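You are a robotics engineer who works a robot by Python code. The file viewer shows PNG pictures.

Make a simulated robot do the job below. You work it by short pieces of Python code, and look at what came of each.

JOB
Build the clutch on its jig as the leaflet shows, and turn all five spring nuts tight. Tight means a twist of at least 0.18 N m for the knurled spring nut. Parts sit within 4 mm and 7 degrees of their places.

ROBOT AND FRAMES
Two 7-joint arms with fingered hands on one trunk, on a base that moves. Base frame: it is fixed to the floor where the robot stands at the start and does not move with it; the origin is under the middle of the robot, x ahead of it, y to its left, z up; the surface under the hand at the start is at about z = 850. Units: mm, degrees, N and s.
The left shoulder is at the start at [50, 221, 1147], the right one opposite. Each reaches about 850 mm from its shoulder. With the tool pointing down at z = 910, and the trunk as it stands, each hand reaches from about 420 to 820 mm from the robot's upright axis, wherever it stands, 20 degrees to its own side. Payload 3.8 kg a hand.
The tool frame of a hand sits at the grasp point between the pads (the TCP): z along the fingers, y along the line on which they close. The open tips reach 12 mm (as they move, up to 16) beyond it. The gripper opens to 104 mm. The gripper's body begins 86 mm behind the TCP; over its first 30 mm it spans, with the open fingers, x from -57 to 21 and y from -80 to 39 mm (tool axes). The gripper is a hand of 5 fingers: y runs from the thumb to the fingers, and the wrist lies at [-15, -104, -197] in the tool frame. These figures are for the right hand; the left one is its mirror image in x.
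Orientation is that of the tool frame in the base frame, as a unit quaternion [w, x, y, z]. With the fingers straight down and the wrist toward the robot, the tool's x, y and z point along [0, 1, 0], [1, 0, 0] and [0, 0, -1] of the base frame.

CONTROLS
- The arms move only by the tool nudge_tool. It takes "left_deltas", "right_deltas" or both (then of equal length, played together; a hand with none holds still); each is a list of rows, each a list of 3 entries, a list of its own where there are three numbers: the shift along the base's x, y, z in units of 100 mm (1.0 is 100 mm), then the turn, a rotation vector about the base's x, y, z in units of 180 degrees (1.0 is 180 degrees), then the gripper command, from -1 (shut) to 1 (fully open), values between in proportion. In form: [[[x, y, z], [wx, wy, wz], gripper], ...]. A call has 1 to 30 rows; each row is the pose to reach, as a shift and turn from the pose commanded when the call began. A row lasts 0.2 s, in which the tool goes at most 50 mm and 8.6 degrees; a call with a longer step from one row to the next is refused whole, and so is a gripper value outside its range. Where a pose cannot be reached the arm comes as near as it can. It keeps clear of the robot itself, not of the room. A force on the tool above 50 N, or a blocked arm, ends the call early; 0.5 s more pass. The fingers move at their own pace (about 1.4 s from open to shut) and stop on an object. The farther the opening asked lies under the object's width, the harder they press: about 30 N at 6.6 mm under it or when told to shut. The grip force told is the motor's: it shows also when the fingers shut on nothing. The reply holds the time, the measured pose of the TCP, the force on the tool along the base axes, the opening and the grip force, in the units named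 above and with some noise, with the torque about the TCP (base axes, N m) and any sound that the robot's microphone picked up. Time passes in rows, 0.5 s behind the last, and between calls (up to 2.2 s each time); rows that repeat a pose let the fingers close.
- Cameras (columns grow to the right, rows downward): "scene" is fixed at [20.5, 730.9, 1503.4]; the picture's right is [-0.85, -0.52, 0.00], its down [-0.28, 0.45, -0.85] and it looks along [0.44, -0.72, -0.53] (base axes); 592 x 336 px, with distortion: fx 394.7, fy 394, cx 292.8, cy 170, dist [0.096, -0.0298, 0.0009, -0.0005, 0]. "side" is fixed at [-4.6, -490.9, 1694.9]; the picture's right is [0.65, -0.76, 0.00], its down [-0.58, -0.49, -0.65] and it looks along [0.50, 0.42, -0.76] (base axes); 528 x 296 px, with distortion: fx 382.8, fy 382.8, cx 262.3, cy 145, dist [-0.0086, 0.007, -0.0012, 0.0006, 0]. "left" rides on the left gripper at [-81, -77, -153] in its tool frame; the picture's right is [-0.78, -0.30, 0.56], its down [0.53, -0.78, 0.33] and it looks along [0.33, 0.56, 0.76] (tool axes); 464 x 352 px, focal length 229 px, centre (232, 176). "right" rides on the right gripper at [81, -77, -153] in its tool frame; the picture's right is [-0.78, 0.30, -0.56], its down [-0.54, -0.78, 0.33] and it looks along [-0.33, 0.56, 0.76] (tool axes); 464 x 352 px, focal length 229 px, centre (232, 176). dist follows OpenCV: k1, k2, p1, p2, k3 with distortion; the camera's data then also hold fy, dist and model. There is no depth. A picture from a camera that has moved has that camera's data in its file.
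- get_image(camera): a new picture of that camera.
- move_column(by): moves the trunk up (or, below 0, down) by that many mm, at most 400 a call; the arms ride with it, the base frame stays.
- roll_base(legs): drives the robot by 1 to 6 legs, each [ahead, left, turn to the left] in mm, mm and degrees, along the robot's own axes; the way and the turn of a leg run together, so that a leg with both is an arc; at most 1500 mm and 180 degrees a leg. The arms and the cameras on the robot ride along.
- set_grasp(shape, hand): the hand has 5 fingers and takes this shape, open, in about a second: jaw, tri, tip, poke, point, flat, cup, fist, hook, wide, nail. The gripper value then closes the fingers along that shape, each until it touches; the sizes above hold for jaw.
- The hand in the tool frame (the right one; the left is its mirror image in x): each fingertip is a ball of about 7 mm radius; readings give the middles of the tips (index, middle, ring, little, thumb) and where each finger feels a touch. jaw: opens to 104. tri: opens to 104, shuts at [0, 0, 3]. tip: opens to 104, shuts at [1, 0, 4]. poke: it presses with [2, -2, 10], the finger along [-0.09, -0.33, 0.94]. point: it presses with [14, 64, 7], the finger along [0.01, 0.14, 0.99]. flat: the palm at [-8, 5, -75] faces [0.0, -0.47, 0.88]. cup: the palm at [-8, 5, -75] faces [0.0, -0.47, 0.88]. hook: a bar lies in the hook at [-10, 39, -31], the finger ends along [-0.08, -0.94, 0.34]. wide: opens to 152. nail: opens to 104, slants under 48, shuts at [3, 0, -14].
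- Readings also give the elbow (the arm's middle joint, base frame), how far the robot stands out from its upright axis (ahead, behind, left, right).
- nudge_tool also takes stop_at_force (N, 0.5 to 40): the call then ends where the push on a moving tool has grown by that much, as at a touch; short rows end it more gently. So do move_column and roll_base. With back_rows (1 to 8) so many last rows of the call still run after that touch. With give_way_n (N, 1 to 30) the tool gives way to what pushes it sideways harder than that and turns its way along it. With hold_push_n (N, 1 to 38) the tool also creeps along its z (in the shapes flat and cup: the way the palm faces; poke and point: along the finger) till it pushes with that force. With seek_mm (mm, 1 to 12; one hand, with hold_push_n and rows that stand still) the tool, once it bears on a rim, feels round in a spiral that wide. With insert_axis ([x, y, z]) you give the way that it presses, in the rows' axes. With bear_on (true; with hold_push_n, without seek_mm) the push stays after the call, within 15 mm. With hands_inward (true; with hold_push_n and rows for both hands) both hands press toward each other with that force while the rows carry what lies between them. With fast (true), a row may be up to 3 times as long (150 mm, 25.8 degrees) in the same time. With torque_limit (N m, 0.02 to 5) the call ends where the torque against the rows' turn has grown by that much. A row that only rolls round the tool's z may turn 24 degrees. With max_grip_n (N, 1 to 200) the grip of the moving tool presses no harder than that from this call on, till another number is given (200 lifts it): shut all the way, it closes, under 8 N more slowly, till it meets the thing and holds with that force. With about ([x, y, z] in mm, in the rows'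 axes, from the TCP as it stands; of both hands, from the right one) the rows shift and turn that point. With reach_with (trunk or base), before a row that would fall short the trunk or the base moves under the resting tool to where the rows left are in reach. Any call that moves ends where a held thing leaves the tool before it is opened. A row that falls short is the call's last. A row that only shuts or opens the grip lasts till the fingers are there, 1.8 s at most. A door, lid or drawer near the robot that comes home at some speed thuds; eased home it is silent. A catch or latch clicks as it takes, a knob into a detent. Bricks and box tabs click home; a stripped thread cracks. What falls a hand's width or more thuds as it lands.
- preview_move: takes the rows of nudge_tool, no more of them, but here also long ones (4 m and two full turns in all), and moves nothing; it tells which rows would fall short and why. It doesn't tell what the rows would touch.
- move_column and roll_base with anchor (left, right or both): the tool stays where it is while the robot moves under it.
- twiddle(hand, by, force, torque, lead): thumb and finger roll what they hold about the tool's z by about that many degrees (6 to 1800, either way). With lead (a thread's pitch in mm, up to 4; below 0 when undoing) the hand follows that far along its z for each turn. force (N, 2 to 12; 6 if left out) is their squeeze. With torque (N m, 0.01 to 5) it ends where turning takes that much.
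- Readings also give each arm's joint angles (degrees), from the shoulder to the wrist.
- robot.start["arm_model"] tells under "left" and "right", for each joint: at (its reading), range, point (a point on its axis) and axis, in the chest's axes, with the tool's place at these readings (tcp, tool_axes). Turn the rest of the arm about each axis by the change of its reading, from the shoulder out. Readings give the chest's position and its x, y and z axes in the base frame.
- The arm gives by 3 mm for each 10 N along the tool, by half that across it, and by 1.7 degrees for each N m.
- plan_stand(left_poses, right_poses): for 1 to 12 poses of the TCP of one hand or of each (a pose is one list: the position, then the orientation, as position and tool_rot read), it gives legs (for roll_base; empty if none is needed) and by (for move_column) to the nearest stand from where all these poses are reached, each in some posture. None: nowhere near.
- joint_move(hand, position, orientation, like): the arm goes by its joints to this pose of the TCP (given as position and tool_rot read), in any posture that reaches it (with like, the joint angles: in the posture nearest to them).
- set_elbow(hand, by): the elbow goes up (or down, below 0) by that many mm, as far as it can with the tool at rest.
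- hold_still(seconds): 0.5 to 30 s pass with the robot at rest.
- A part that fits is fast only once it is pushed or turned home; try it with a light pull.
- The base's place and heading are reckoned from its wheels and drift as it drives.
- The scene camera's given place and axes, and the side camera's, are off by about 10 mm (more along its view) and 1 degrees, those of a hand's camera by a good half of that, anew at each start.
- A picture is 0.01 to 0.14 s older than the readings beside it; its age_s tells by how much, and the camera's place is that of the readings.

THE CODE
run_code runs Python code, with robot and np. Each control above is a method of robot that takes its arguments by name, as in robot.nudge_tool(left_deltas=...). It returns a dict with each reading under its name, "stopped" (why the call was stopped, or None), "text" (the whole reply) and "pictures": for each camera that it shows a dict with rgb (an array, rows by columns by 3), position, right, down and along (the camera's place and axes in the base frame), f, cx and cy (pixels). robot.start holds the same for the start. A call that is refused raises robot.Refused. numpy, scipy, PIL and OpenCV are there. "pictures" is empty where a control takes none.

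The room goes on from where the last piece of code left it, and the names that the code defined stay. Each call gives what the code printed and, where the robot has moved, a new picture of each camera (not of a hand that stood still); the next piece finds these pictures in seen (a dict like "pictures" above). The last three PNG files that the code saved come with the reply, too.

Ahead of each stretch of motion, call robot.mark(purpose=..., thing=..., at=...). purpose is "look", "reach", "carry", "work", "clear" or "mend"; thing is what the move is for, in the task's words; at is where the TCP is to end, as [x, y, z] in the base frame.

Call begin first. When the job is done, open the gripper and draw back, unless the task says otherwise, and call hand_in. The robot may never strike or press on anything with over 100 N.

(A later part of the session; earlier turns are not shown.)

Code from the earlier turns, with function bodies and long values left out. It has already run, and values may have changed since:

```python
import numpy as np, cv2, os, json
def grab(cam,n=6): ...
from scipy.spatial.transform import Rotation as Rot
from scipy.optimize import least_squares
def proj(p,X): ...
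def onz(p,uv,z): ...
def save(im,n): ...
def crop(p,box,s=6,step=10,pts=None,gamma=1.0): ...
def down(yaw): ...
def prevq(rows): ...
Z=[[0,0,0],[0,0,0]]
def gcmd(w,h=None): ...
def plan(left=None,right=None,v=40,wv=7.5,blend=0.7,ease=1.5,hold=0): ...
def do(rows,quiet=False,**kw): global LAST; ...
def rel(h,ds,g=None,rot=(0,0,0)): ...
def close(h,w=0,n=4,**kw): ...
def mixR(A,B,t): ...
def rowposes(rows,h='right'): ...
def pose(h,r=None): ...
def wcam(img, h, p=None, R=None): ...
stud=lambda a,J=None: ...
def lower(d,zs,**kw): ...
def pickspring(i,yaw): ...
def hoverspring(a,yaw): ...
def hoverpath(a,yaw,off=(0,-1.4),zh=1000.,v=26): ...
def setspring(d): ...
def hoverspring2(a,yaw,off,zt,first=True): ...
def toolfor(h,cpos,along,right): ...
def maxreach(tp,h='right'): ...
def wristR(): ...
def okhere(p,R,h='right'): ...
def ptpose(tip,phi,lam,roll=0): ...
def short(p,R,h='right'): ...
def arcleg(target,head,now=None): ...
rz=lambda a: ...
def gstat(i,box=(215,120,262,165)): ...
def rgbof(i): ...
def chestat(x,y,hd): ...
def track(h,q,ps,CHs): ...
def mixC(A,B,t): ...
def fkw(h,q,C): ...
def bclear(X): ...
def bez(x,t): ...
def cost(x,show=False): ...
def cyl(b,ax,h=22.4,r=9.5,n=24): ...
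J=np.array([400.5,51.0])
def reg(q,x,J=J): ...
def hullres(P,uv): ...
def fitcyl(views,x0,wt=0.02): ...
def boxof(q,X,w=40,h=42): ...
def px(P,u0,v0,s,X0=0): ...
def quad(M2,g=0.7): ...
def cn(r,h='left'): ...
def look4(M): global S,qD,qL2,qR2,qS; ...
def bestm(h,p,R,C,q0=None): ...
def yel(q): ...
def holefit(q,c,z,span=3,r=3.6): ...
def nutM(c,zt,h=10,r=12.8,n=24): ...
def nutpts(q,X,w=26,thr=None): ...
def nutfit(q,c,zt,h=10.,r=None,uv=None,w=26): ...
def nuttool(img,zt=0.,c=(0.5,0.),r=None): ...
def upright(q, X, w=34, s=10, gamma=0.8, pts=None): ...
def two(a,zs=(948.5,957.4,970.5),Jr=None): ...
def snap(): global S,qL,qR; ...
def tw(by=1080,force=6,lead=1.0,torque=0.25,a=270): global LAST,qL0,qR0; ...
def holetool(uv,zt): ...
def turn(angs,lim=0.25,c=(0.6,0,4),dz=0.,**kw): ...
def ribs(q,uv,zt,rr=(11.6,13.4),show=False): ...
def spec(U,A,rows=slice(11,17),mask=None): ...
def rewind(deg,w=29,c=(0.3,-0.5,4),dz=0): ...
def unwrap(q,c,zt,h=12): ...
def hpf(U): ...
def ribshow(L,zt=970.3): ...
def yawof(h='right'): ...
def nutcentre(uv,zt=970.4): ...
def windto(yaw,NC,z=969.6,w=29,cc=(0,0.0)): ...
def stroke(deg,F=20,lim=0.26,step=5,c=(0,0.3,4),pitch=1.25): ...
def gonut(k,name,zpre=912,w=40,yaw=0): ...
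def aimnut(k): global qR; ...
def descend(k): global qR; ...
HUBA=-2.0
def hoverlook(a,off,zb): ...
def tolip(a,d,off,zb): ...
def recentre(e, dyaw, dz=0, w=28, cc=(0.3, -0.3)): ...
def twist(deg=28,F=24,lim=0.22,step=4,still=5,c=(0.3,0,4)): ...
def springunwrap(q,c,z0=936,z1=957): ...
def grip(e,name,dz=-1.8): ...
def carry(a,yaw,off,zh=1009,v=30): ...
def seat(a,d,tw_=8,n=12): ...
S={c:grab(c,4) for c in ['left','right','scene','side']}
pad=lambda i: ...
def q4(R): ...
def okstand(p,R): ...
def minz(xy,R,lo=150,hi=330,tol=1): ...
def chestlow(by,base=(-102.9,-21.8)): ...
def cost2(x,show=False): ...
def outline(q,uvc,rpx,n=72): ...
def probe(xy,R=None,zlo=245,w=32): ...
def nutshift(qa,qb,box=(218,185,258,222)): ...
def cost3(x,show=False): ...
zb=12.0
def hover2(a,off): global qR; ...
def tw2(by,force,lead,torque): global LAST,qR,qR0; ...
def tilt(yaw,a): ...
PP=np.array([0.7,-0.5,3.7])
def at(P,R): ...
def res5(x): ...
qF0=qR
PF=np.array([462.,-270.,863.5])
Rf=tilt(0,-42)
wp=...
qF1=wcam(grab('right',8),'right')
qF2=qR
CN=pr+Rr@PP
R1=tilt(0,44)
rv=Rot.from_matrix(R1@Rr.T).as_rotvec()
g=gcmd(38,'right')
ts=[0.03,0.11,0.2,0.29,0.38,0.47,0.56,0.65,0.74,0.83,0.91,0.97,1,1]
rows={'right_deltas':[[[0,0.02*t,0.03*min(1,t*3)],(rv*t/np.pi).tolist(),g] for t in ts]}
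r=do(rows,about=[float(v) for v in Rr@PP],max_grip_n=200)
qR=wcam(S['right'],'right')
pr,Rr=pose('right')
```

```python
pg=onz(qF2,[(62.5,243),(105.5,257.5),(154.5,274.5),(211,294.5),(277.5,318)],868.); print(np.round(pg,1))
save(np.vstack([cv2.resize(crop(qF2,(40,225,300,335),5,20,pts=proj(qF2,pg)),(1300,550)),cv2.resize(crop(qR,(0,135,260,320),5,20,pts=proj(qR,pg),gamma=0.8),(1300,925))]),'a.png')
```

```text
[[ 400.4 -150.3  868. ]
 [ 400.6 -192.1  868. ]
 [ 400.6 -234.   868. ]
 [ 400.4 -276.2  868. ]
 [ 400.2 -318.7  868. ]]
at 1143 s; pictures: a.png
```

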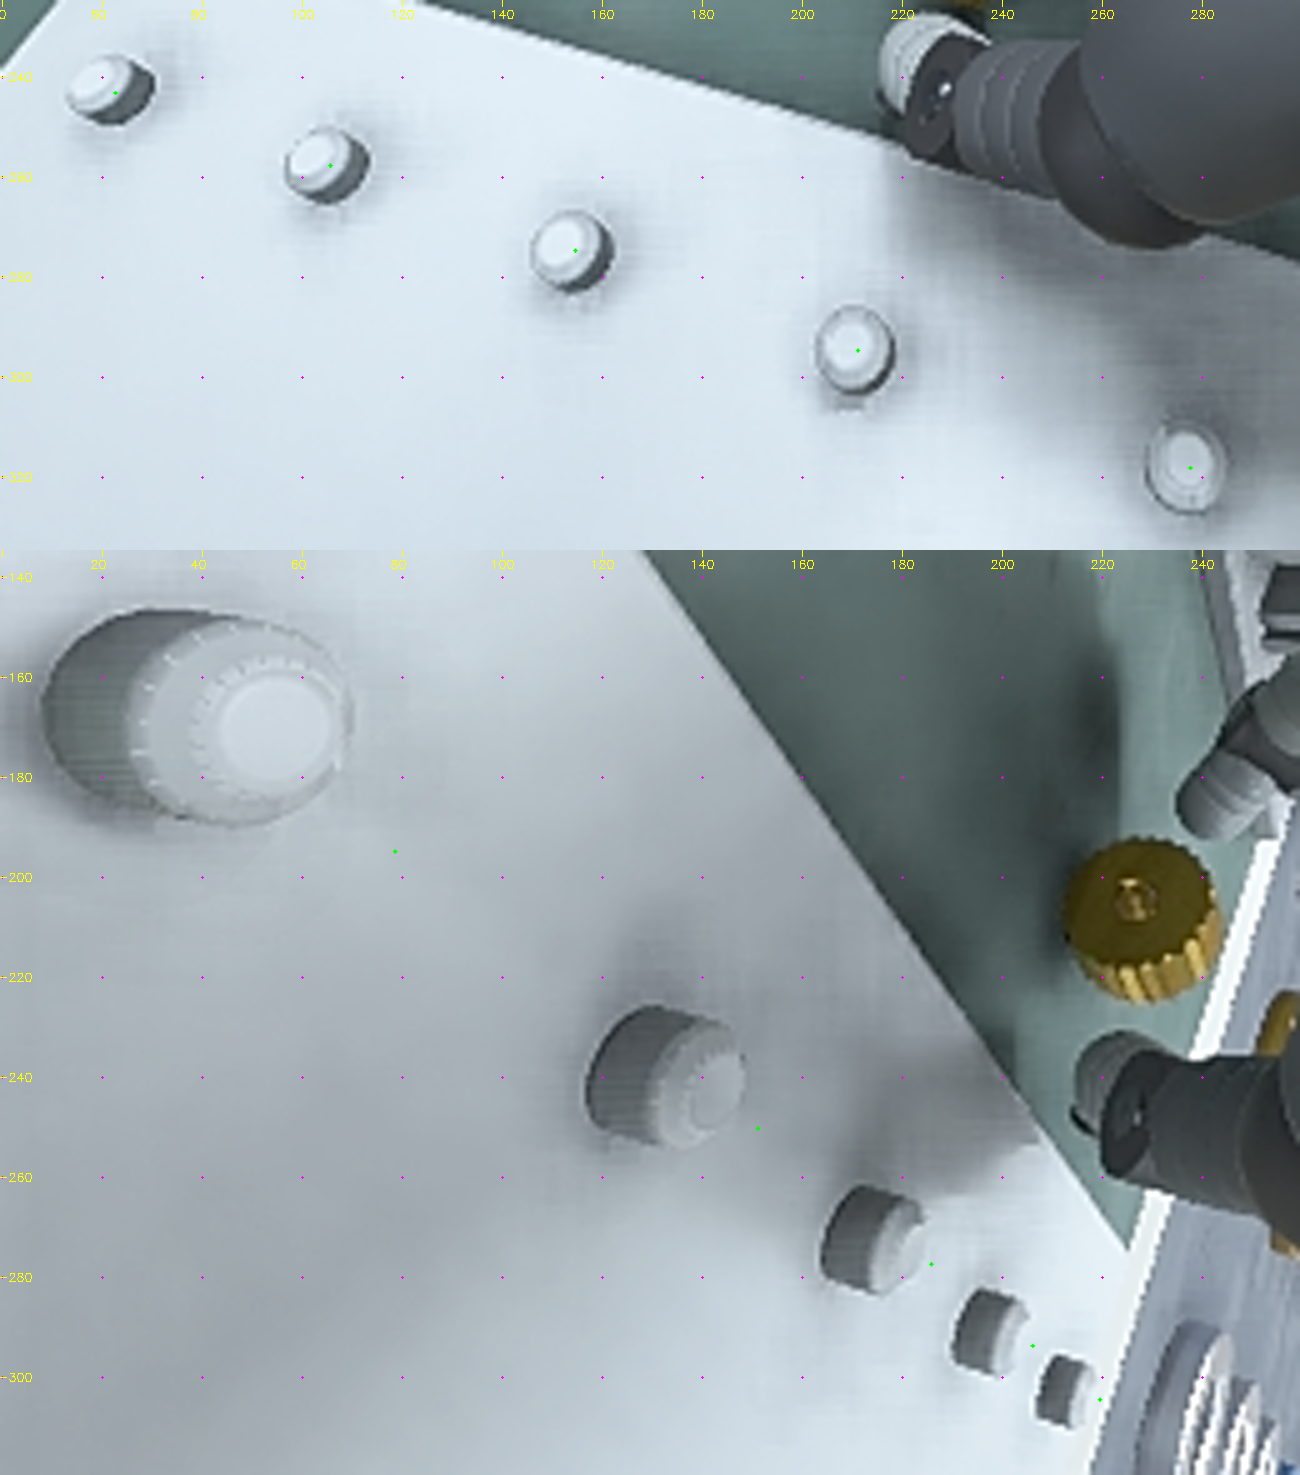

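```python
uA=np.array([(60.5,241.7),(103.7,256.3),(153,273.5),(210.3,293.6),(277,317)]); uB=np.array([(54.5,170.3),(143,241.7),(181.3,271.5),(202.7,289.5),(217,301.5)])
pg=onz(qF2,uA,867.5); print(np.round(np.diff(pg[:,1]),1))
def resp(x):
    q=dict(qR); Rm=Rot.from_rotvec(np.radians(x[3:6])).as_matrix(); piv=pr+Rr@PP
    X=(pg-piv)@Rm.T+piv+x[:3]
    return np.r_[((proj(qR,X)-uB)/np.array([2.5,1.2,0.8,0.6,0.6])[:,None]).ravel(),x[3:6]/0.4]
s=least_squares(resp,np.zeros(6)); print(np.round(s.x,2),np.round(s.fun,1))
Rm=Rot.from_rotvec(np.radians(s.x[3:6])).as_matrix(); piv=pr+Rr@PP
for z in (862,863.3,864.5,866):
    cA=np.ravel(onz(qF2,[(232.8,209.5)],z)); cB=Rm@(cA-piv)+piv+s.x[:3]; print(z,np.round(cA,1),'rel. to pinch',np.round(cB-piv,1),np.round(proj(qR,cB[None]),1))
```

```text
[-42.4 -42.7 -43.  -42.9]
[ 0.53  5.6  -0.2   0.31 -0.    0.04] [ 0.4  0.6 -0.6 -1.1 -0.4  0.3  0.5  0.5  0.2 -0.3  0.8 -0.   0.1]
862 [ 464.9 -269.7  862. ] rel. to pinch [ 4.3  4.1 -6.4] [[224.8 202.9]]
863.3 [ 464.3 -270.   863.3] rel. to pinch [ 3.6  3.7 -5.1] [[226.1 204.1]]
864.5 [ 463.7 -270.4  864.5] rel. to pinch [ 3.1  3.4 -3.9] [[227.3 205.1]]
866 [ 463.  -270.8  866. ] rel. to pinch [ 2.3  3.  -2.4] [[228.9 206.5]]
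at 1143 s; pictures: none, as the robot has not moved
```

```python
ol=outline(qR,(228,208.6),16.2)
def cylpts(c,az,r=12.28,h=12.):
    a=np.array([np.sin(np.radians(az)),np.cos(np.radians(az)),0]); u=np.cross(a,[0,0,1.]); A=np.radians(np.arange(0,360,7.5))
    ring=r*(np.cos(A)[:,None]*u+np.sin(A)[:,None]*np.array([0,0,1.])); return np.vstack([c+ring+a*h/2,c+ring-a*h/2])
piv=pr+Rr@PP
s2=least_squares(lambda x:np.r_[hullres(proj(qR,cylpts(piv+x[:3],x[3])),ol),0.2*x[3]],[0,0,-3,0],loss='cauchy',f_scale=0.4); print(np.round(s2.x,2),len(ol),np.round(np.median(np.abs(s2.fun)),2))
for dy in (-3,0,3):
    s3=least_squares(lambda x:np.r_[hullres(proj(qR,cylpts(piv+[x[0],dy,x[1]],x[2])),ol),0.2*x[2]],[0,-3,0],loss='cauchy',f_scale=0.4); print(dy,np.round(s3.x,2),round(s3.cost,2))
save(crop(qR,(205,185,255,232),18,10,pts=np.vstack([proj(qR,cylpts(piv+s2.x[:3],s2.x[3]))]),gamma=0.8),'a.png')
```

```text
[ -0.09   3.85  -1.95 -16.95] 71 0.53
-3 [ 3.53 -4.86  0.27] 7.87
0 [ 1.83 -3.3  -6.31] 7.52
3 [  0.54  -2.29 -22.11] 6.85
at 1143 s; pictures: a.png
```

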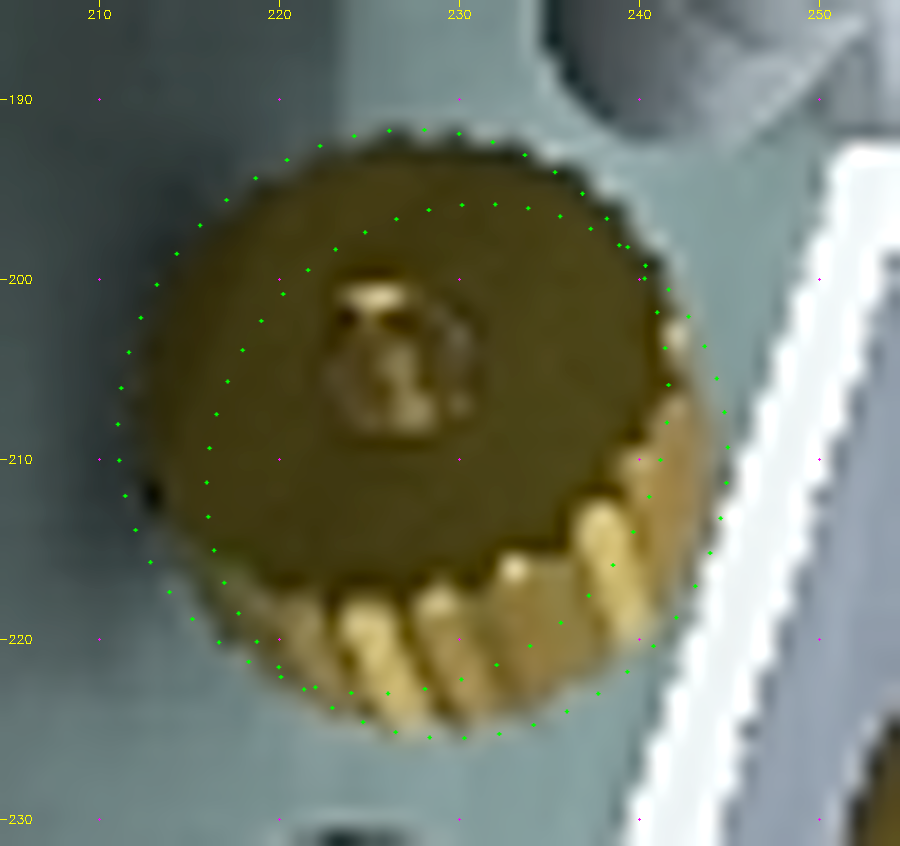

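```python
d=np.array([1.2,1.0,-3.2])
r=do(rel('right',[d*0.6,d,d],g=31),quiet=True)
r=close('right',0,5,max_grip_n=5); print(r['right_fingertips'][0],r['right_fingertips'][4])
S['right']=grab('right',10); qR=wcam(S['right'],'right'); pr,Rr=pose('right'); qF3=qR
save(crop(qR,(200,180,265,245),12,10,pts=proj(qR,np.array([pr+Rr@PP])),gamma=0.8),'a.png')
```

```text
t 1145.3 stopped: None
  right [ 463.6 -264.7  867.5] z [-0.   -0.69 -0.72] y [ 1. -0. -0.] F [-0.5, 1.3, 0.6] M [0.01, 0.01, -0.02] w 22.1 gf 5.2 q [ 51  28 -70  80   0 -86  39]
  > left_mean force: [-0.01, 0.16, 0.03]
  > right_mean force: [0.08, -0.12, -0.05]
  > right_touch: [[-0.6, 11.9, 3.8], -, -, -, [-0.2, -13.4, 3.3]]
  > right joints allow a turn about the tool's z of: [70.0, -100.0]
[-0.3, 16.7, 3.7] [-1.0, -20.2, 2.8]
at 1145 s; pictures: scene, right, side, a.png
```

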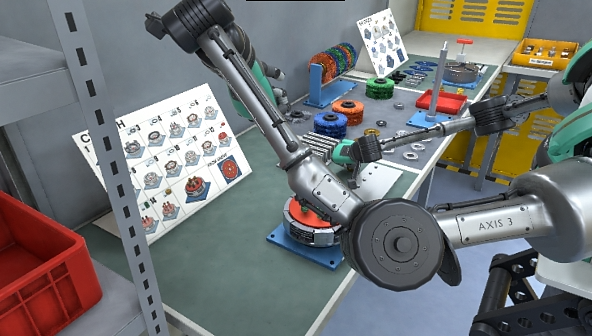

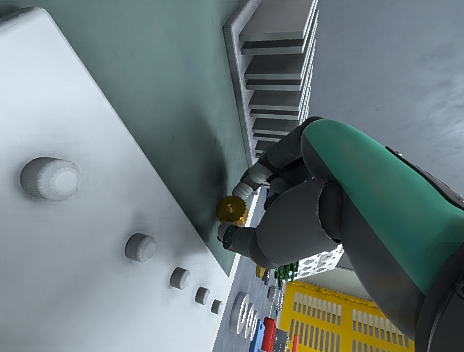

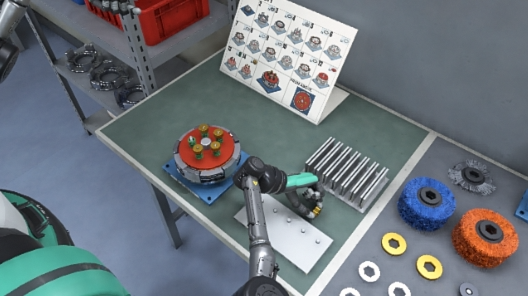

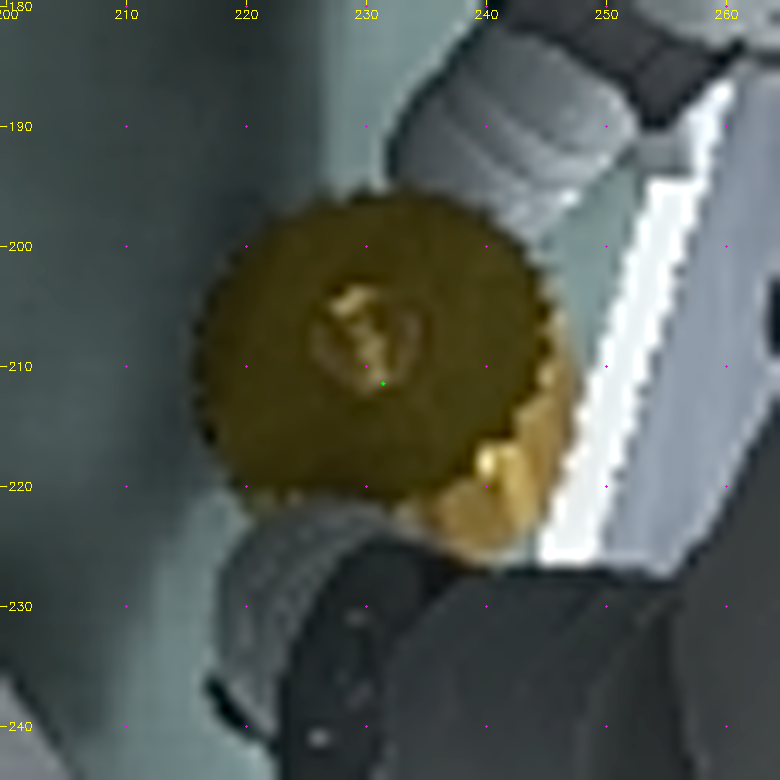

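```python
R1=tilt(0,-12); rv=Rot.from_matrix(R1@Rr.T).as_rotvec()
ts=[0,0.03,0.11,0.22,0.34,0.46,0.58,0.7,0.82,0.93,1]; zs=[3,6,8,8,8,8,8,8,8,7.5,6]
rows={'right_deltas':[[[0,0,z/100],(rv*t/np.pi).tolist(),-1] for t,z in zip(ts,zs)]}
r=do(rows,about=[float(v) for v in Rr@PP]); pr,Rr=pose('right'); print(np.round(pr+Rr@PP,1))
qF4=wcam(grab('right',8),'right'); print(nutshift(qF3,qF4,box=(212,192,250,228)))
r=do({'right_deltas':[[[0,0,-z/100],[0,0,0],-1] for z in (2,3.5,4.7,5.9,7.1,8.3,9.5,10.7)]},stop_at_force=1.8); pr,Rr=pose('right'); print(np.round(pr+Rr@PP,1))
S['right']=grab('right',10); qR=wcam(S['right'],'right')
save(np.hstack([crop(q,(200,180,265,245),11,10,gamma=0.8) for q in (qF4,qR)]),'a.png')
```

```text
t 1147.9 stopped: None
  right [ 463.2 -268.5  873.5] z [-0.    0.21 -0.98] y [ 1.  0. -0.] F [0.3, 0.0, -0.3] M [-0.04, 0.0, 0.0] w 24.1 gf 3.3 q [ 39  48 -46  87  48 -50  34]
  > right_touch: [[0.6, 12.7, 3.9], -, -, -, [2.2, -12.4, 3.3]]
  > right joints allow a turn about the tool's z of: [120.0, -80.0]
[ 462.7 -267.   870. ]
(array([-0.3 , -0.87], dtype=float32), 0.965)
t 1149.8 stopped: stopped in row 7 (right hand): the force on the tool changed by as much as was asked; the commanded pose now lies on the row's line, as far along as the tool got
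  right [ 463.8 -268.9  867.9] z [-0.    0.21 -0.98] y [ 1.  0. -0.] F [-0.5, 0.5, -0.2] M [0.03, -0.01, 0.0] w 24.7 gf 3.0 q [ 38  47 -46  86  48 -49  34]
  > right_touch: [[1.1, 12.9, 4.0], -, -, -, [1.2, -13.2, 3.3]]
  > right joints allow a turn about the tool's z of: [120.0, -80.0]
  > stopped in row 7 (right hand): the force on the tool changed by as much as was asked; the commanded pose now lies on the row's line, as far along as the tool got
[ 463.3 -267.4  864.4]
at 1150 s; pictures: scene, right, side, a.png
```

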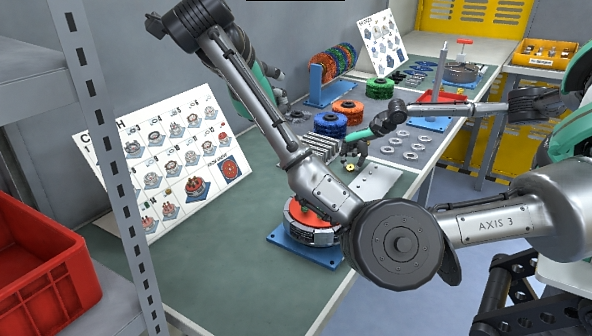

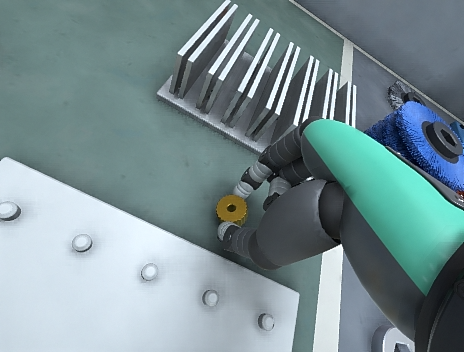

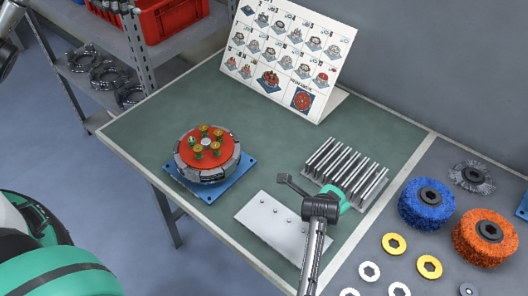

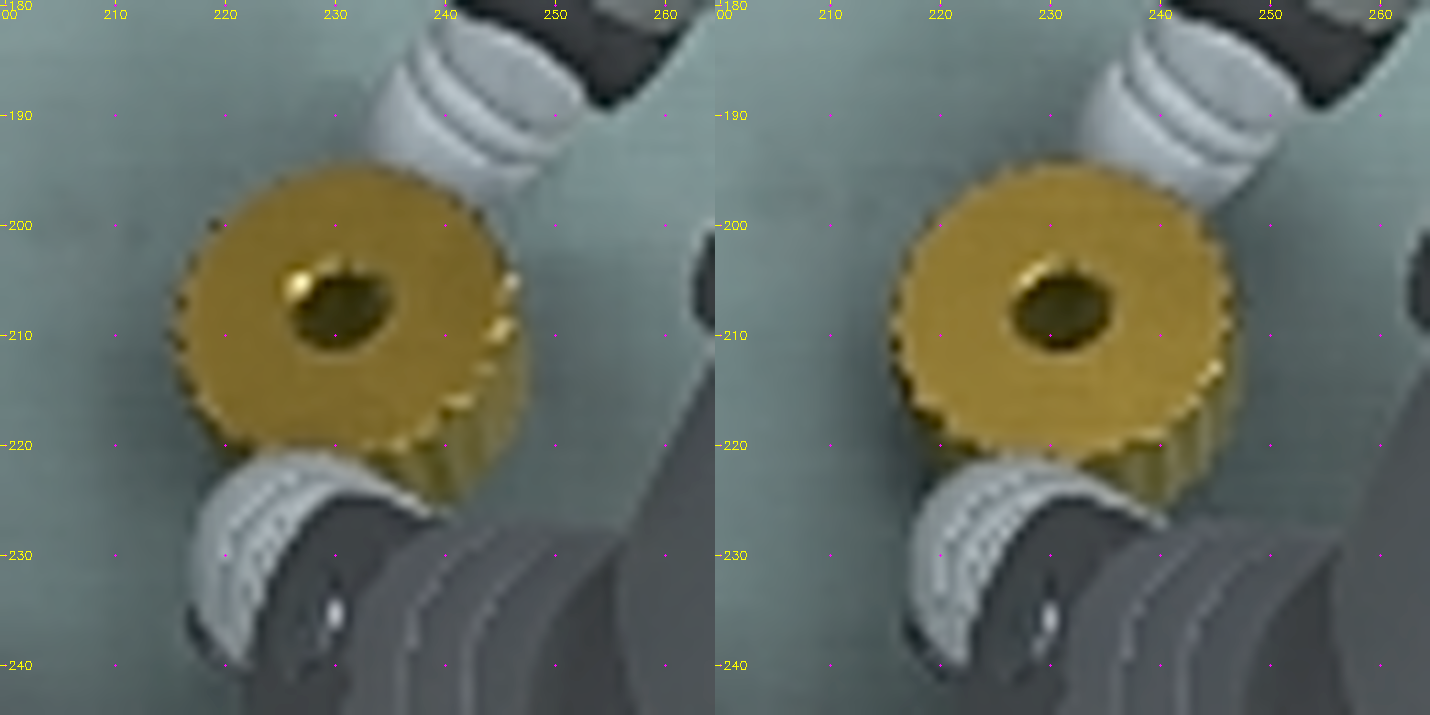

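```python
R1=down(14); rv=Rot.from_matrix(R1@Rr.T).as_rotvec()
seq=[(0,27),(0,35),(0,35),(0.25,36),(0.6,36),(0.9,35),(1,34)]
rows={'right_deltas':[[[0,-0.05*t,-0.015*t],(rv*t/np.pi).tolist(),gcmd(w,'right')] for t,w in seq]}
r=do(rows,about=[float(v) for v in Rr@PP],max_grip_n=200); print(r['right_fingertips'][0],r['right_fingertips'][4])
S['right']=grab('right',10); qR=wcam(S['right'],'right'); pr,Rr=pose('right'); x,n,N,sel=nutfit(qR,pr[:2],863.5,h=12); e=Rr.T@(np.r_[x[:2],858]-pr); print(np.round(x,2),n,N,'in tool',np.round(e,2))
save(crop(qR,(200,180,265,245),12,10,pts=proj(qR,nutM(x[:2],863.5,12,r=x[2])),gamma=0.8),'a.png')
```

```text
t 1152.2 stopped: None
  right [ 464.1 -273.1  865.3] z [ 0.01  0.   -1.  ] y [0.97 0.24 0.01] F [0.0, -1.0, 0.1] M [-0.03, -0.01, 0.0] w 35.0 gf 0.2 q [ 42  47 -51  86  47 -50  19]
  > right joints allow a turn about the tool's z of: [130.0, -80.0]
[0.0, 25.0, 4.0] [0.0, -25.1, 3.8]
[ 464.37 -267.68   11.51] 116 142 in tool [5.2  1.5  7.31]
at 1152 s; pictures: scene, right, side, a.png
```

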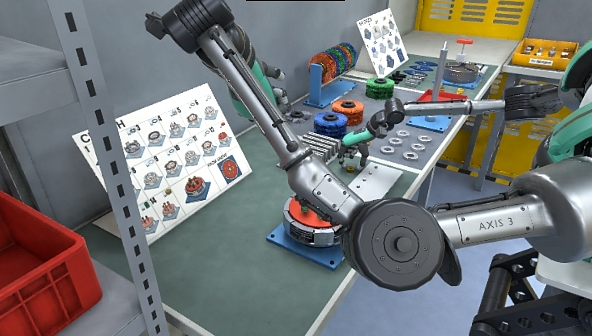

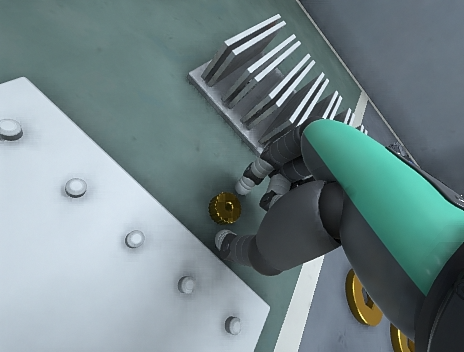

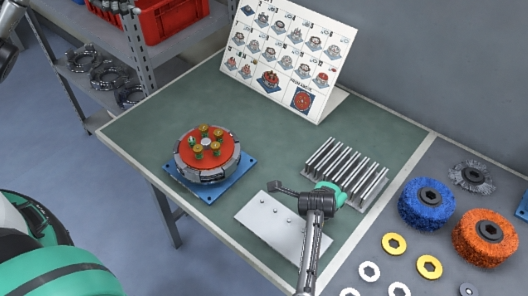

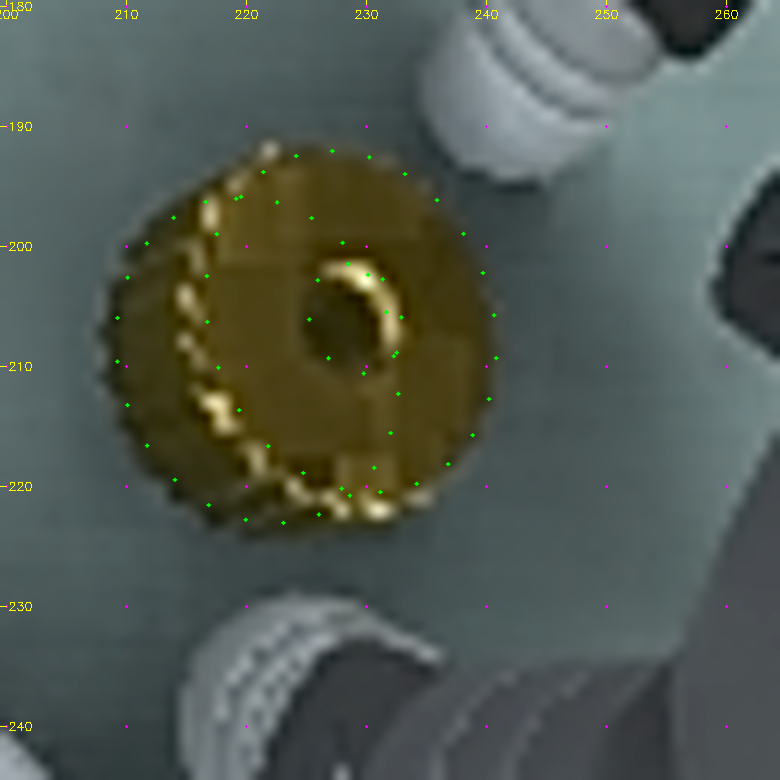

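```python
e1=holetool((228.6,206.4),1.8); print(e1)
d=Rr[:2,:2]@((e1+e[:2])/2-[0.8,-0.2])
r=do(rel('right',[(d[0]*.5,d[1]*.5,0),(d[0],d[1],-0.3),(d[0],d[1],-1.2),(d[0],d[1],-2.2),(d[0],d[1],-3.2),(d[0],d[1],-4.2),(d[0],d[1],-5.2)],g=32),stop_at_force=2.2)
S['right']=grab('right',10); qR=wcam(S['right'],'right'); pr,Rr=pose('right')
save(crop(qR,(200,180,265,245),12,10,gamma=0.8,pts=[(233.5,209)]),'a.png')
```

```text
[4.41 0.15]
t 1154.3 stopped: stopped in row 7 (right hand): the force on the tool changed by as much as was asked; the commanded pose now lies on the row's line, as far along as the tool got
  right [ 463.9 -268.5  862.9] z [ 0.01  0.   -1.  ] y [0.97 0.24 0.01] F [0.3, -0.3, 0.9] M [-0.02, -0.05, 0.0] w 32.3 gf 0.1 q [ 42  46 -51  86  46 -50  19]
  > right_touch: [[2.6, 25.2, 12.6], -, -, -, [3.9, -27.5, 11.9]]
  > right joints allow a turn about the tool's z of: [130.0, -80.0]
  > stopped in row 7 (right hand): the force on the tool changed by as much as was asked; the commanded pose now lies on the row's line, as far along as the tool got
at 1154 s; pictures: scene, right, side, a.png
```

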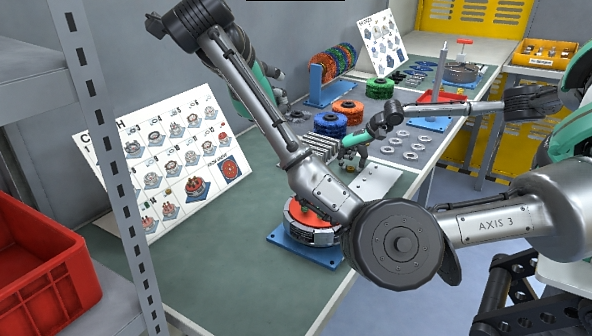

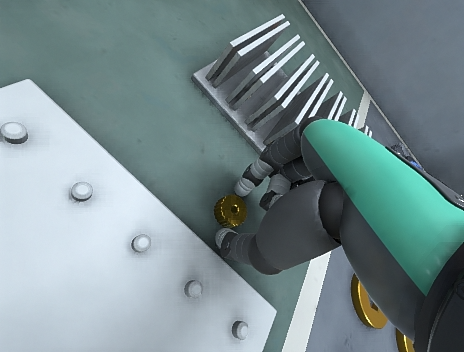

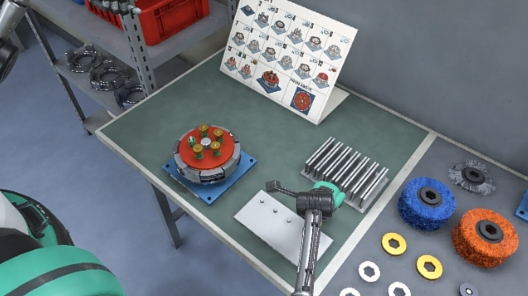

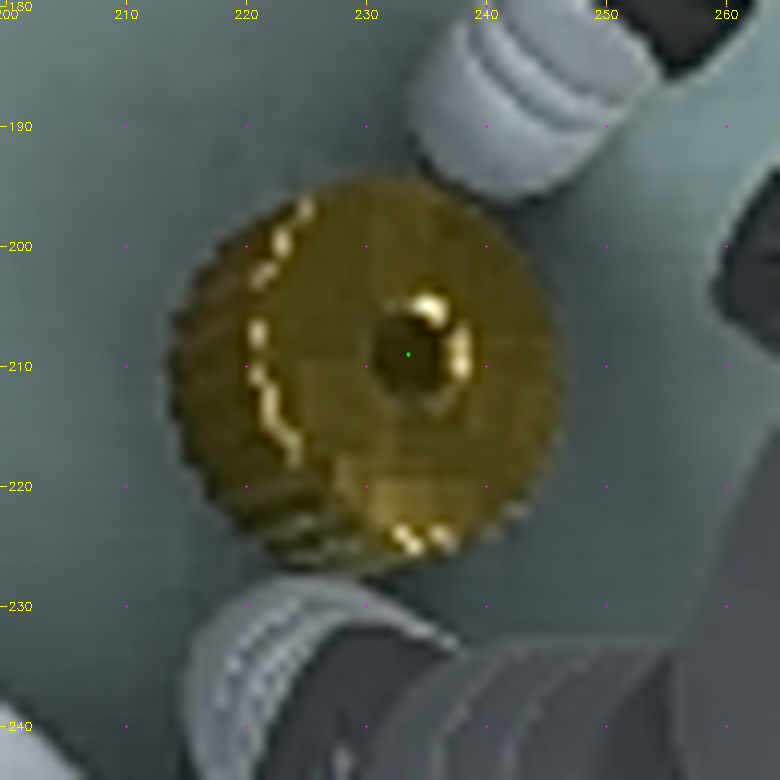

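```python
r=close('right',0,6,max_grip_n=5); print(r['right_fingertips'][0],r['right_fingertips'][4])
robot.mark(purpose='carry',thing='spring nut',at=[380.,81.,975.])
r=do({'right_deltas':[[[0,0,z/100],[0,0,0],-1] for z in (2,6,12,18,22)]}); print(r['right_fingertips'][0],r['right_fingertips'][4])
S['right']=grab('right',10); qR=wcam(S['right'],'right'); qN18=qR; o0=nuttool(S['right'],zt=0); print(o0[:3])
save(crop(qR,(205,180,265,240),12,10,pts=[(233.5,209)]),'a.png')
pr,Rr=pose('right'); off=np.array([1.0,-0.4]); Rd=down(40); ph=np.array([*(stud(126+HUBA,J)+[0.6,0.0]-Rd[:2,:2]@off),1004.])
rows=plan(right=[(pr+[-6,22,42],mixR(Rr,Rd,0.1),0),([430,-150,985],mixR(Rr,Rd,0.4),0),([402,-45,1007],mixR(Rr,Rd,0.7),0),(ph+[2,-8,3],Rd,0),(ph,Rd,0,10)],v=15.5,wv=5,blend=1.5,ease=3)
prevq(rows); print([np.round(p).tolist() for p,R in rowposes(rows)[::4]])
```

```text
t 1156.0 stopped: None
  right [ 464.6 -269.9  862.5] z [ 0.01  0.   -1.  ] y [0.97 0.24 0.01] F [-0.2, -0.7, 0.1] M [-0.03, -0.05, 0.03] w 21.6 gf 5.4 q [ 42  47 -51  86  46 -50  19]
  > left_mean force: [0.32, 0.17, -0.26]
  > right_mean force: [0.47, -0.16, 1.0]
  > right_touch: [[1.0, 13.4, 6.6], -, -, -, [1.1, -14.3, 3.2]]
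  > right joints allow a turn about the tool's z of: [130.0, -80.0]
[0.7, 17.2, 3.9] [-0.6, -18.6, 3.5]
t 1157.3 stopped: None
  right [ 462.9 -267.8  885.2] z [ 0.01  0.01 -1.  ] y [0.97 0.24 0.01] F [-0.8, -0.7, 0.0] M [-0.02, 0.01, 0.04] w 20.7 gf 2.9 q [ 43  48 -50  89  47 -53  20]
  > right_touch: [[0.0, 11.9, 4.2], -, -, -, [1.4, -12.7, 2.9]]
  > right joints allow a turn about the tool's z of: [130.0, -90.0]
[0.7, 17.2, 3.9] [-0.6, -18.6, 3.5]
(array([ 1.8 , -0.04, 11.89]), 117, 137)
[30] ['every row is in reach']
[[463.0, -267.0, 887.0], [455.0, -239.0, 927.0], [442.0, -191.0, 960.0], [427.0, -139.0, 986.0], [412.0, -82.0, 999.0], [399.0, -24.0, 1007.0], [389.0, 35.0, 1007.0], [381.0, 80.0, 1004.0]]
at 1157 s; pictures: scene, right, side, a.png
```

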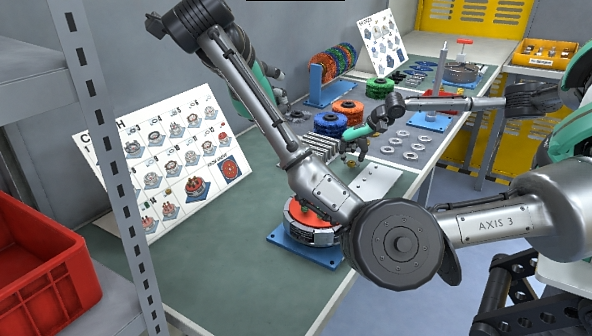

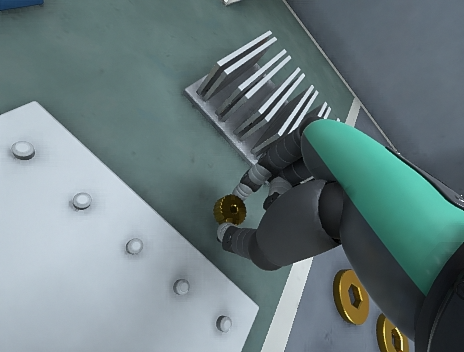

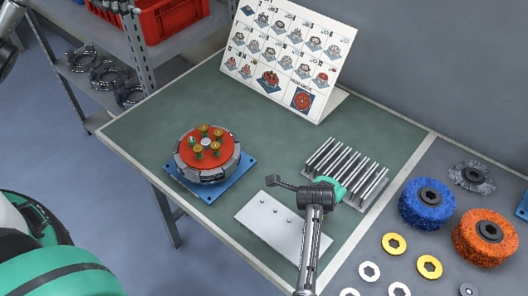

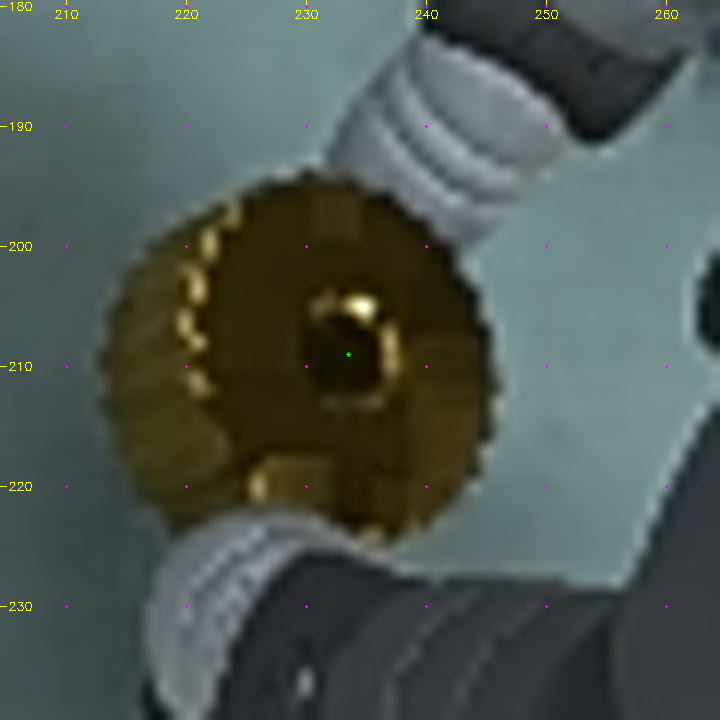

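```python
r=do(rows); print(r['right_fingertips'][0],r['right_fingertips'][4])
d,Jr=hover2(126,off)
save(crop(qR,(185,185,265,245),13,10,gamma=0.8,pts=proj(qR,np.array([[*stud(124,Jr),970.8]]))),'a.png')
```

```text
t 1163.6 stopped: None
  right [ 380.8   81.2 1003.8] z [ 0.   -0.01 -1.  ] y [ 0.77  0.64 -0.01] F [-0.3, -0.1, -0.6] M [-0.02, 0.05, 0.01] w 20.7 gf 2.9 q [ 61  12 -63  93  41 -76  28]
  > right_touch: [[0.3, 12.5, 4.0], -, -, -, [0.8, -13.5, 3.1]]
  > right joints allow a turn about the tool's z of: [110.0, -100.0]
[0.7, 17.2, 3.9] [-0.6, -18.6, 3.5]
hub [400.4  51.6] 289 0.45 shift [-0.7  1.1]
at 1164 s; pictures: scene, right, side, a.png
```

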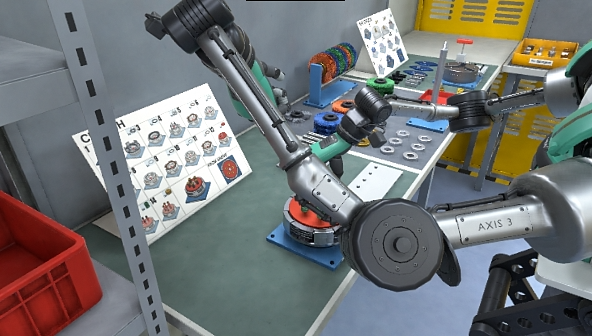

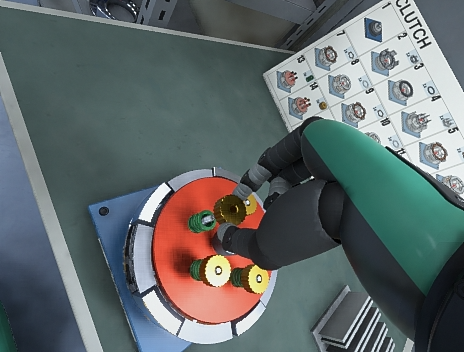

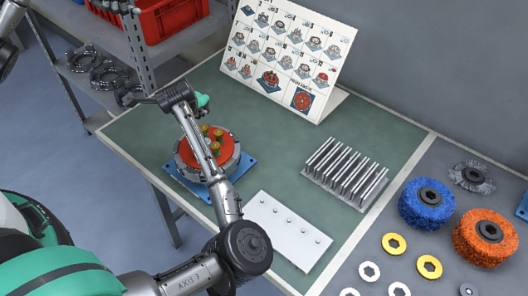

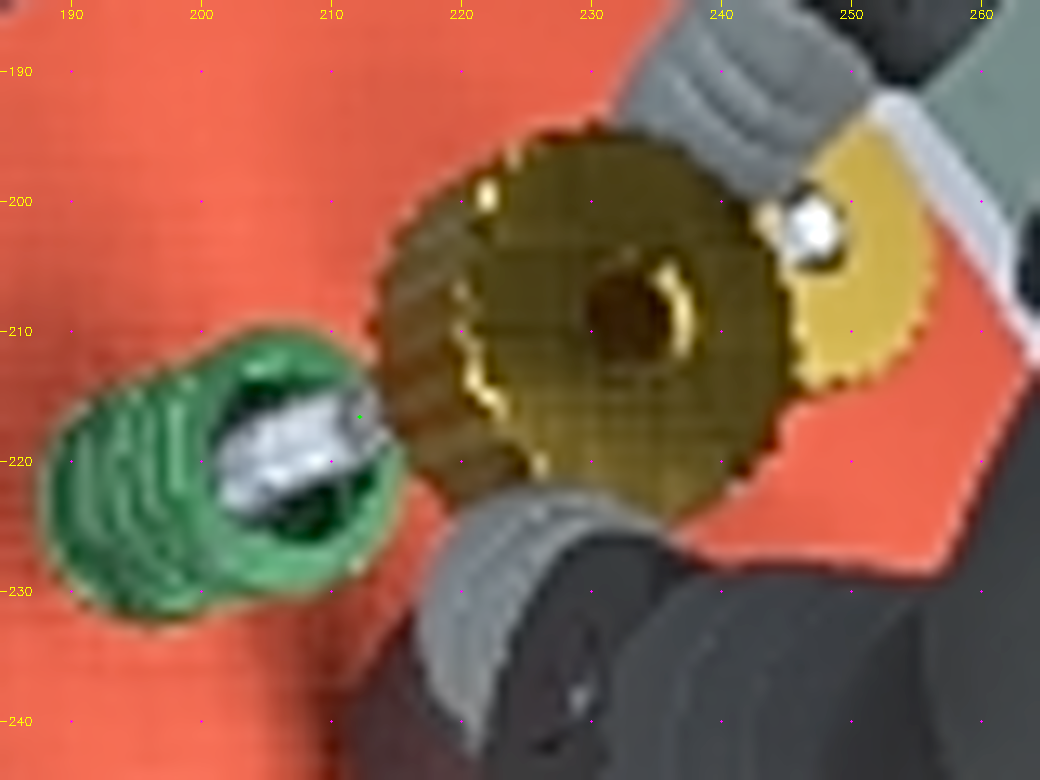

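```python
pr,Rr=pose('right')
st=np.ravel(onz(qR,[(212.7,217.0)],970.8))[:2]; nh=np.ravel(onz(qR,[(233.4,208.9)],pr[2]))[:2]+Rr[:2,2]*12; print(st-nh,d)
dd=(st-nh+d)/2; D=pr[2]-(970.4+zb+1.8)
r=lower(dd,[-D*k for k in (0.13,0.4,0.67,0.88,1,1)])
d2,Jr=hover2(126,off); d3=np.clip(d2+[0,-0.6],-1.2,1.2); print(d3)
pr,Rr=pose('right'); robot.mark(purpose='work',thing='spring nut',at=[float(pr[0]),float(pr[1]),975.])
rows={'right_deltas':[[[d3[0]/100,d3[1]/100,0],[0,0,-6*min(1,max(0,i-1)/7)/180],-1] for i in range(15)]}
r=do(rows,hold_push_n=2.5,max_grip_n=6,about=[float(v) for v in Rr@[0.7,0,4]]); print(r['right_fingertips'][0],r['right_fingertips'][4])
S['right']=grab('right',8); qR=wcam(S['right'],'right'); save(crop(qR,(190,180,262,250),12,10,gamma=0.7),'a.png')
```

```text
[-0.55 -0.49] [-0.69  1.13]
t 1165.0 stopped: None
  right [382.6  80.4 982.5] z [ 0.   -0.01 -1.  ] y [ 0.77  0.64 -0.01] F [0.2, -0.5, 0.1] M [0.01, 0.01, -0.04] w 20.7 gf 2.9 q [ 59  12 -64  92  39 -74  28]
  > right_touch: [[0.1, 12.2, 3.9], -, -, -, [1.4, -13.1, 2.5]]
  > right joints allow a turn about the tool's z of: [110.0, -90.0]
hub [402.5  50.5] 236 0.32 shift [-0.4  0.9]
[-0.35  0.29]
t 1168.2 stopped: None
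  right [380.9  80.  973.6] z [ 0.   -0.01 -1.  ] y [ 0.83  0.56 -0.  ] F [-0.6, -2.7, 2.1] M [0.0, 0.01, 0.02] w 20.6 gf 5.6 q [ 58  11 -65  92  35 -75  34]
  > left_mean force: [-0.16, -0.15, 0.06]
  > right_mean force: [-0.38, -1.45, 2.0]
  > right_touch: [[0.2, 12.5, 3.7], -, -, -, [1.0, -14.2, 3.1]]
  > right joints allow a turn about the tool's z of: [80.0, -100.0]
[-0.9, 16.2, 4.9] [-0.6, -18.6, 3.5]
at 1168 s; pictures: scene, right, side, a.png
```

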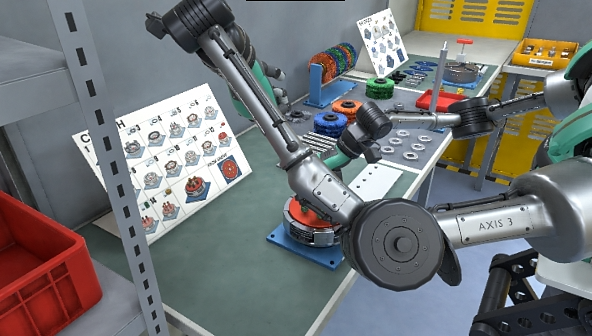

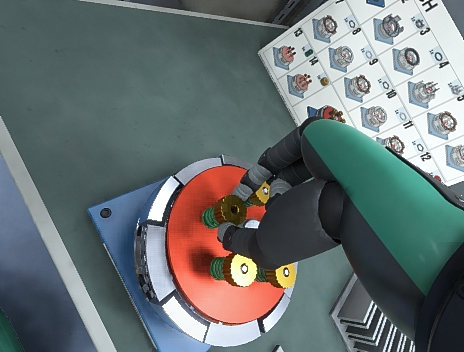

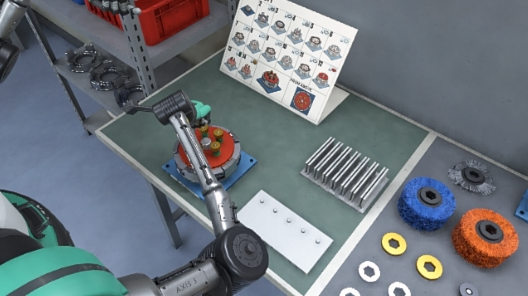

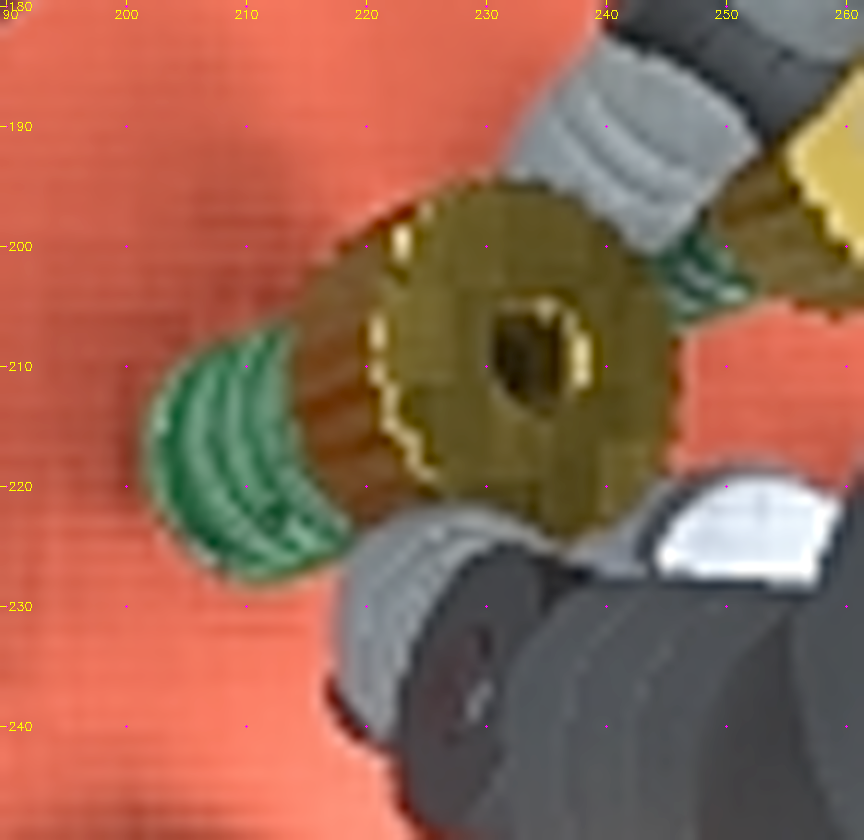

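```python
r=tw2(900,7,1.5,0.07)
```

```text
['clock: 1213.9', 'right_position: [380.3, 81.9, 970.9]', 'right_tool_rot: [0.001, 0.47, 0.883, -0.003]', 'right_force: [-0.4, -0.3, 0.1]', 'right_moment: [-0.06, -0.01, -0.04]', 'right_width: 26.4', 'right_grasp_force: 0.2', 'right_joint angles: [57.6, 11.0, -65.1, 92.3, 34.4, -74.9, 34.1]', 'fingers rolled: 902.0', 'strokes: 23'] [7.2, 20.1, 4.9] [-8.9, -21.7, 2.8]
at 1214 s; pictures: scene, right, side, a.png
```

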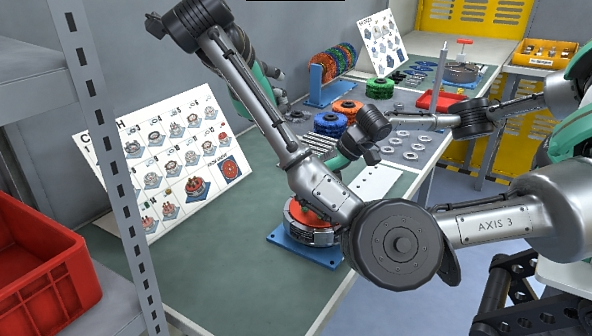

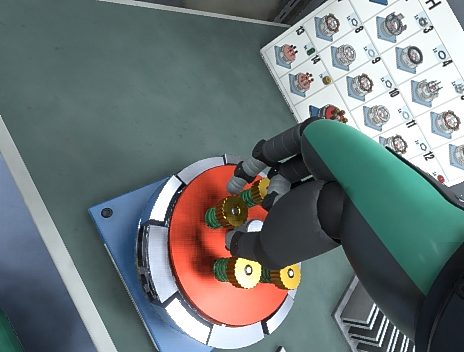

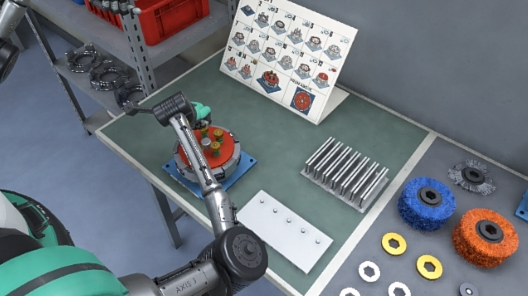

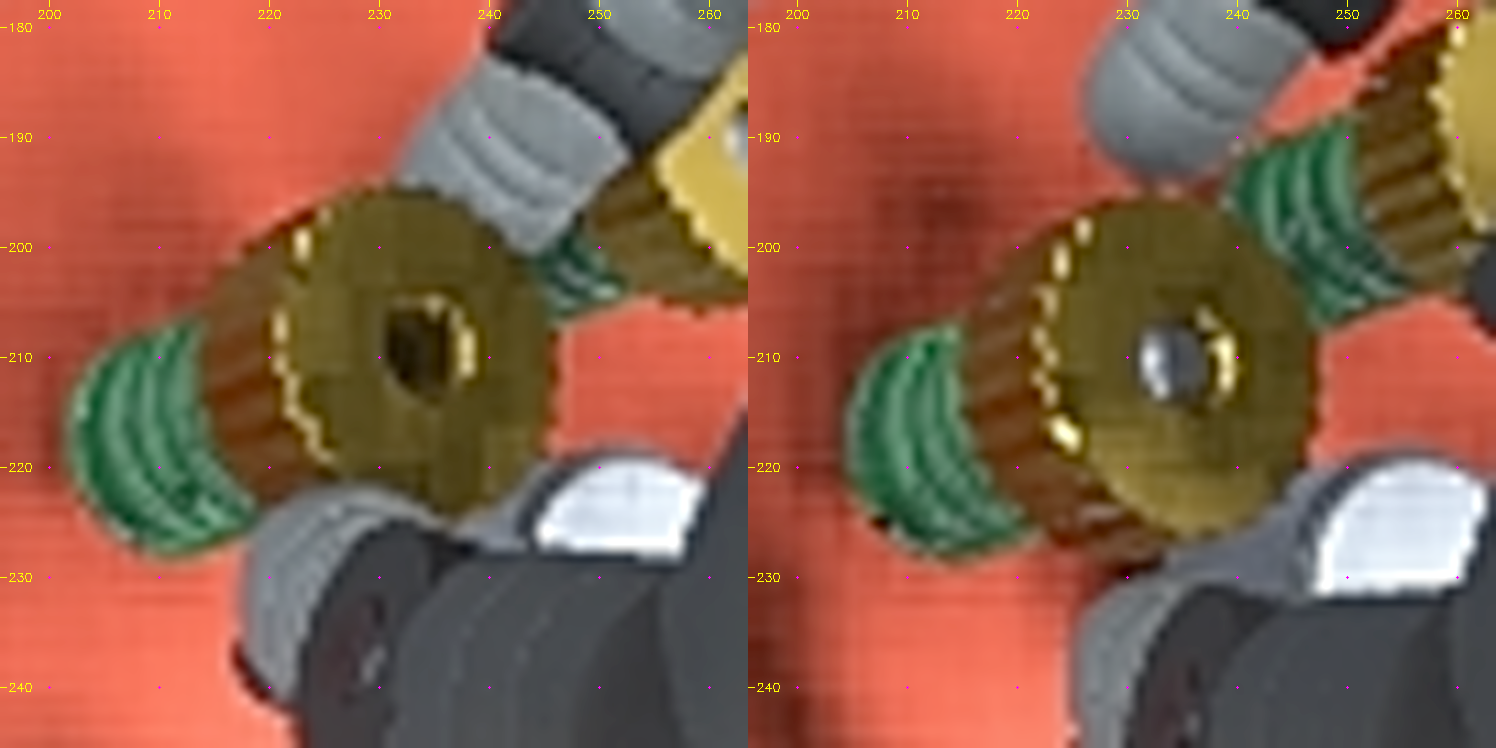

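```python
r=tw2(450,12,0.8,0.07)
```

```text
['clock: 1227.0', 'right_position: [380.8, 81.5, 969.0]', 'right_tool_rot: [0.001, 0.469, 0.883, -0.003]', 'right_force: [0.3, 0.3, 0.6]', 'right_mean force: [-0.97, -1.47, 0.27]', 'right_moment: [-0.06, 0.05, 0.02]', 'right_width: 28.3', 'right_grasp_force: 0.0', 'right_joint angles: [57.6, 11.0, -65.2, 92.3, 34.3, -74.8, 34.1]', 'fingers rolled: 212.0', 'strokes: 5', 'stopped: the twist at the wrist rose to the torque asked for'] [0.2, 22.3, 4.2] [-0.3, -24.6, 3.3]
at 1227 s; pictures: scene, side, a.png
```

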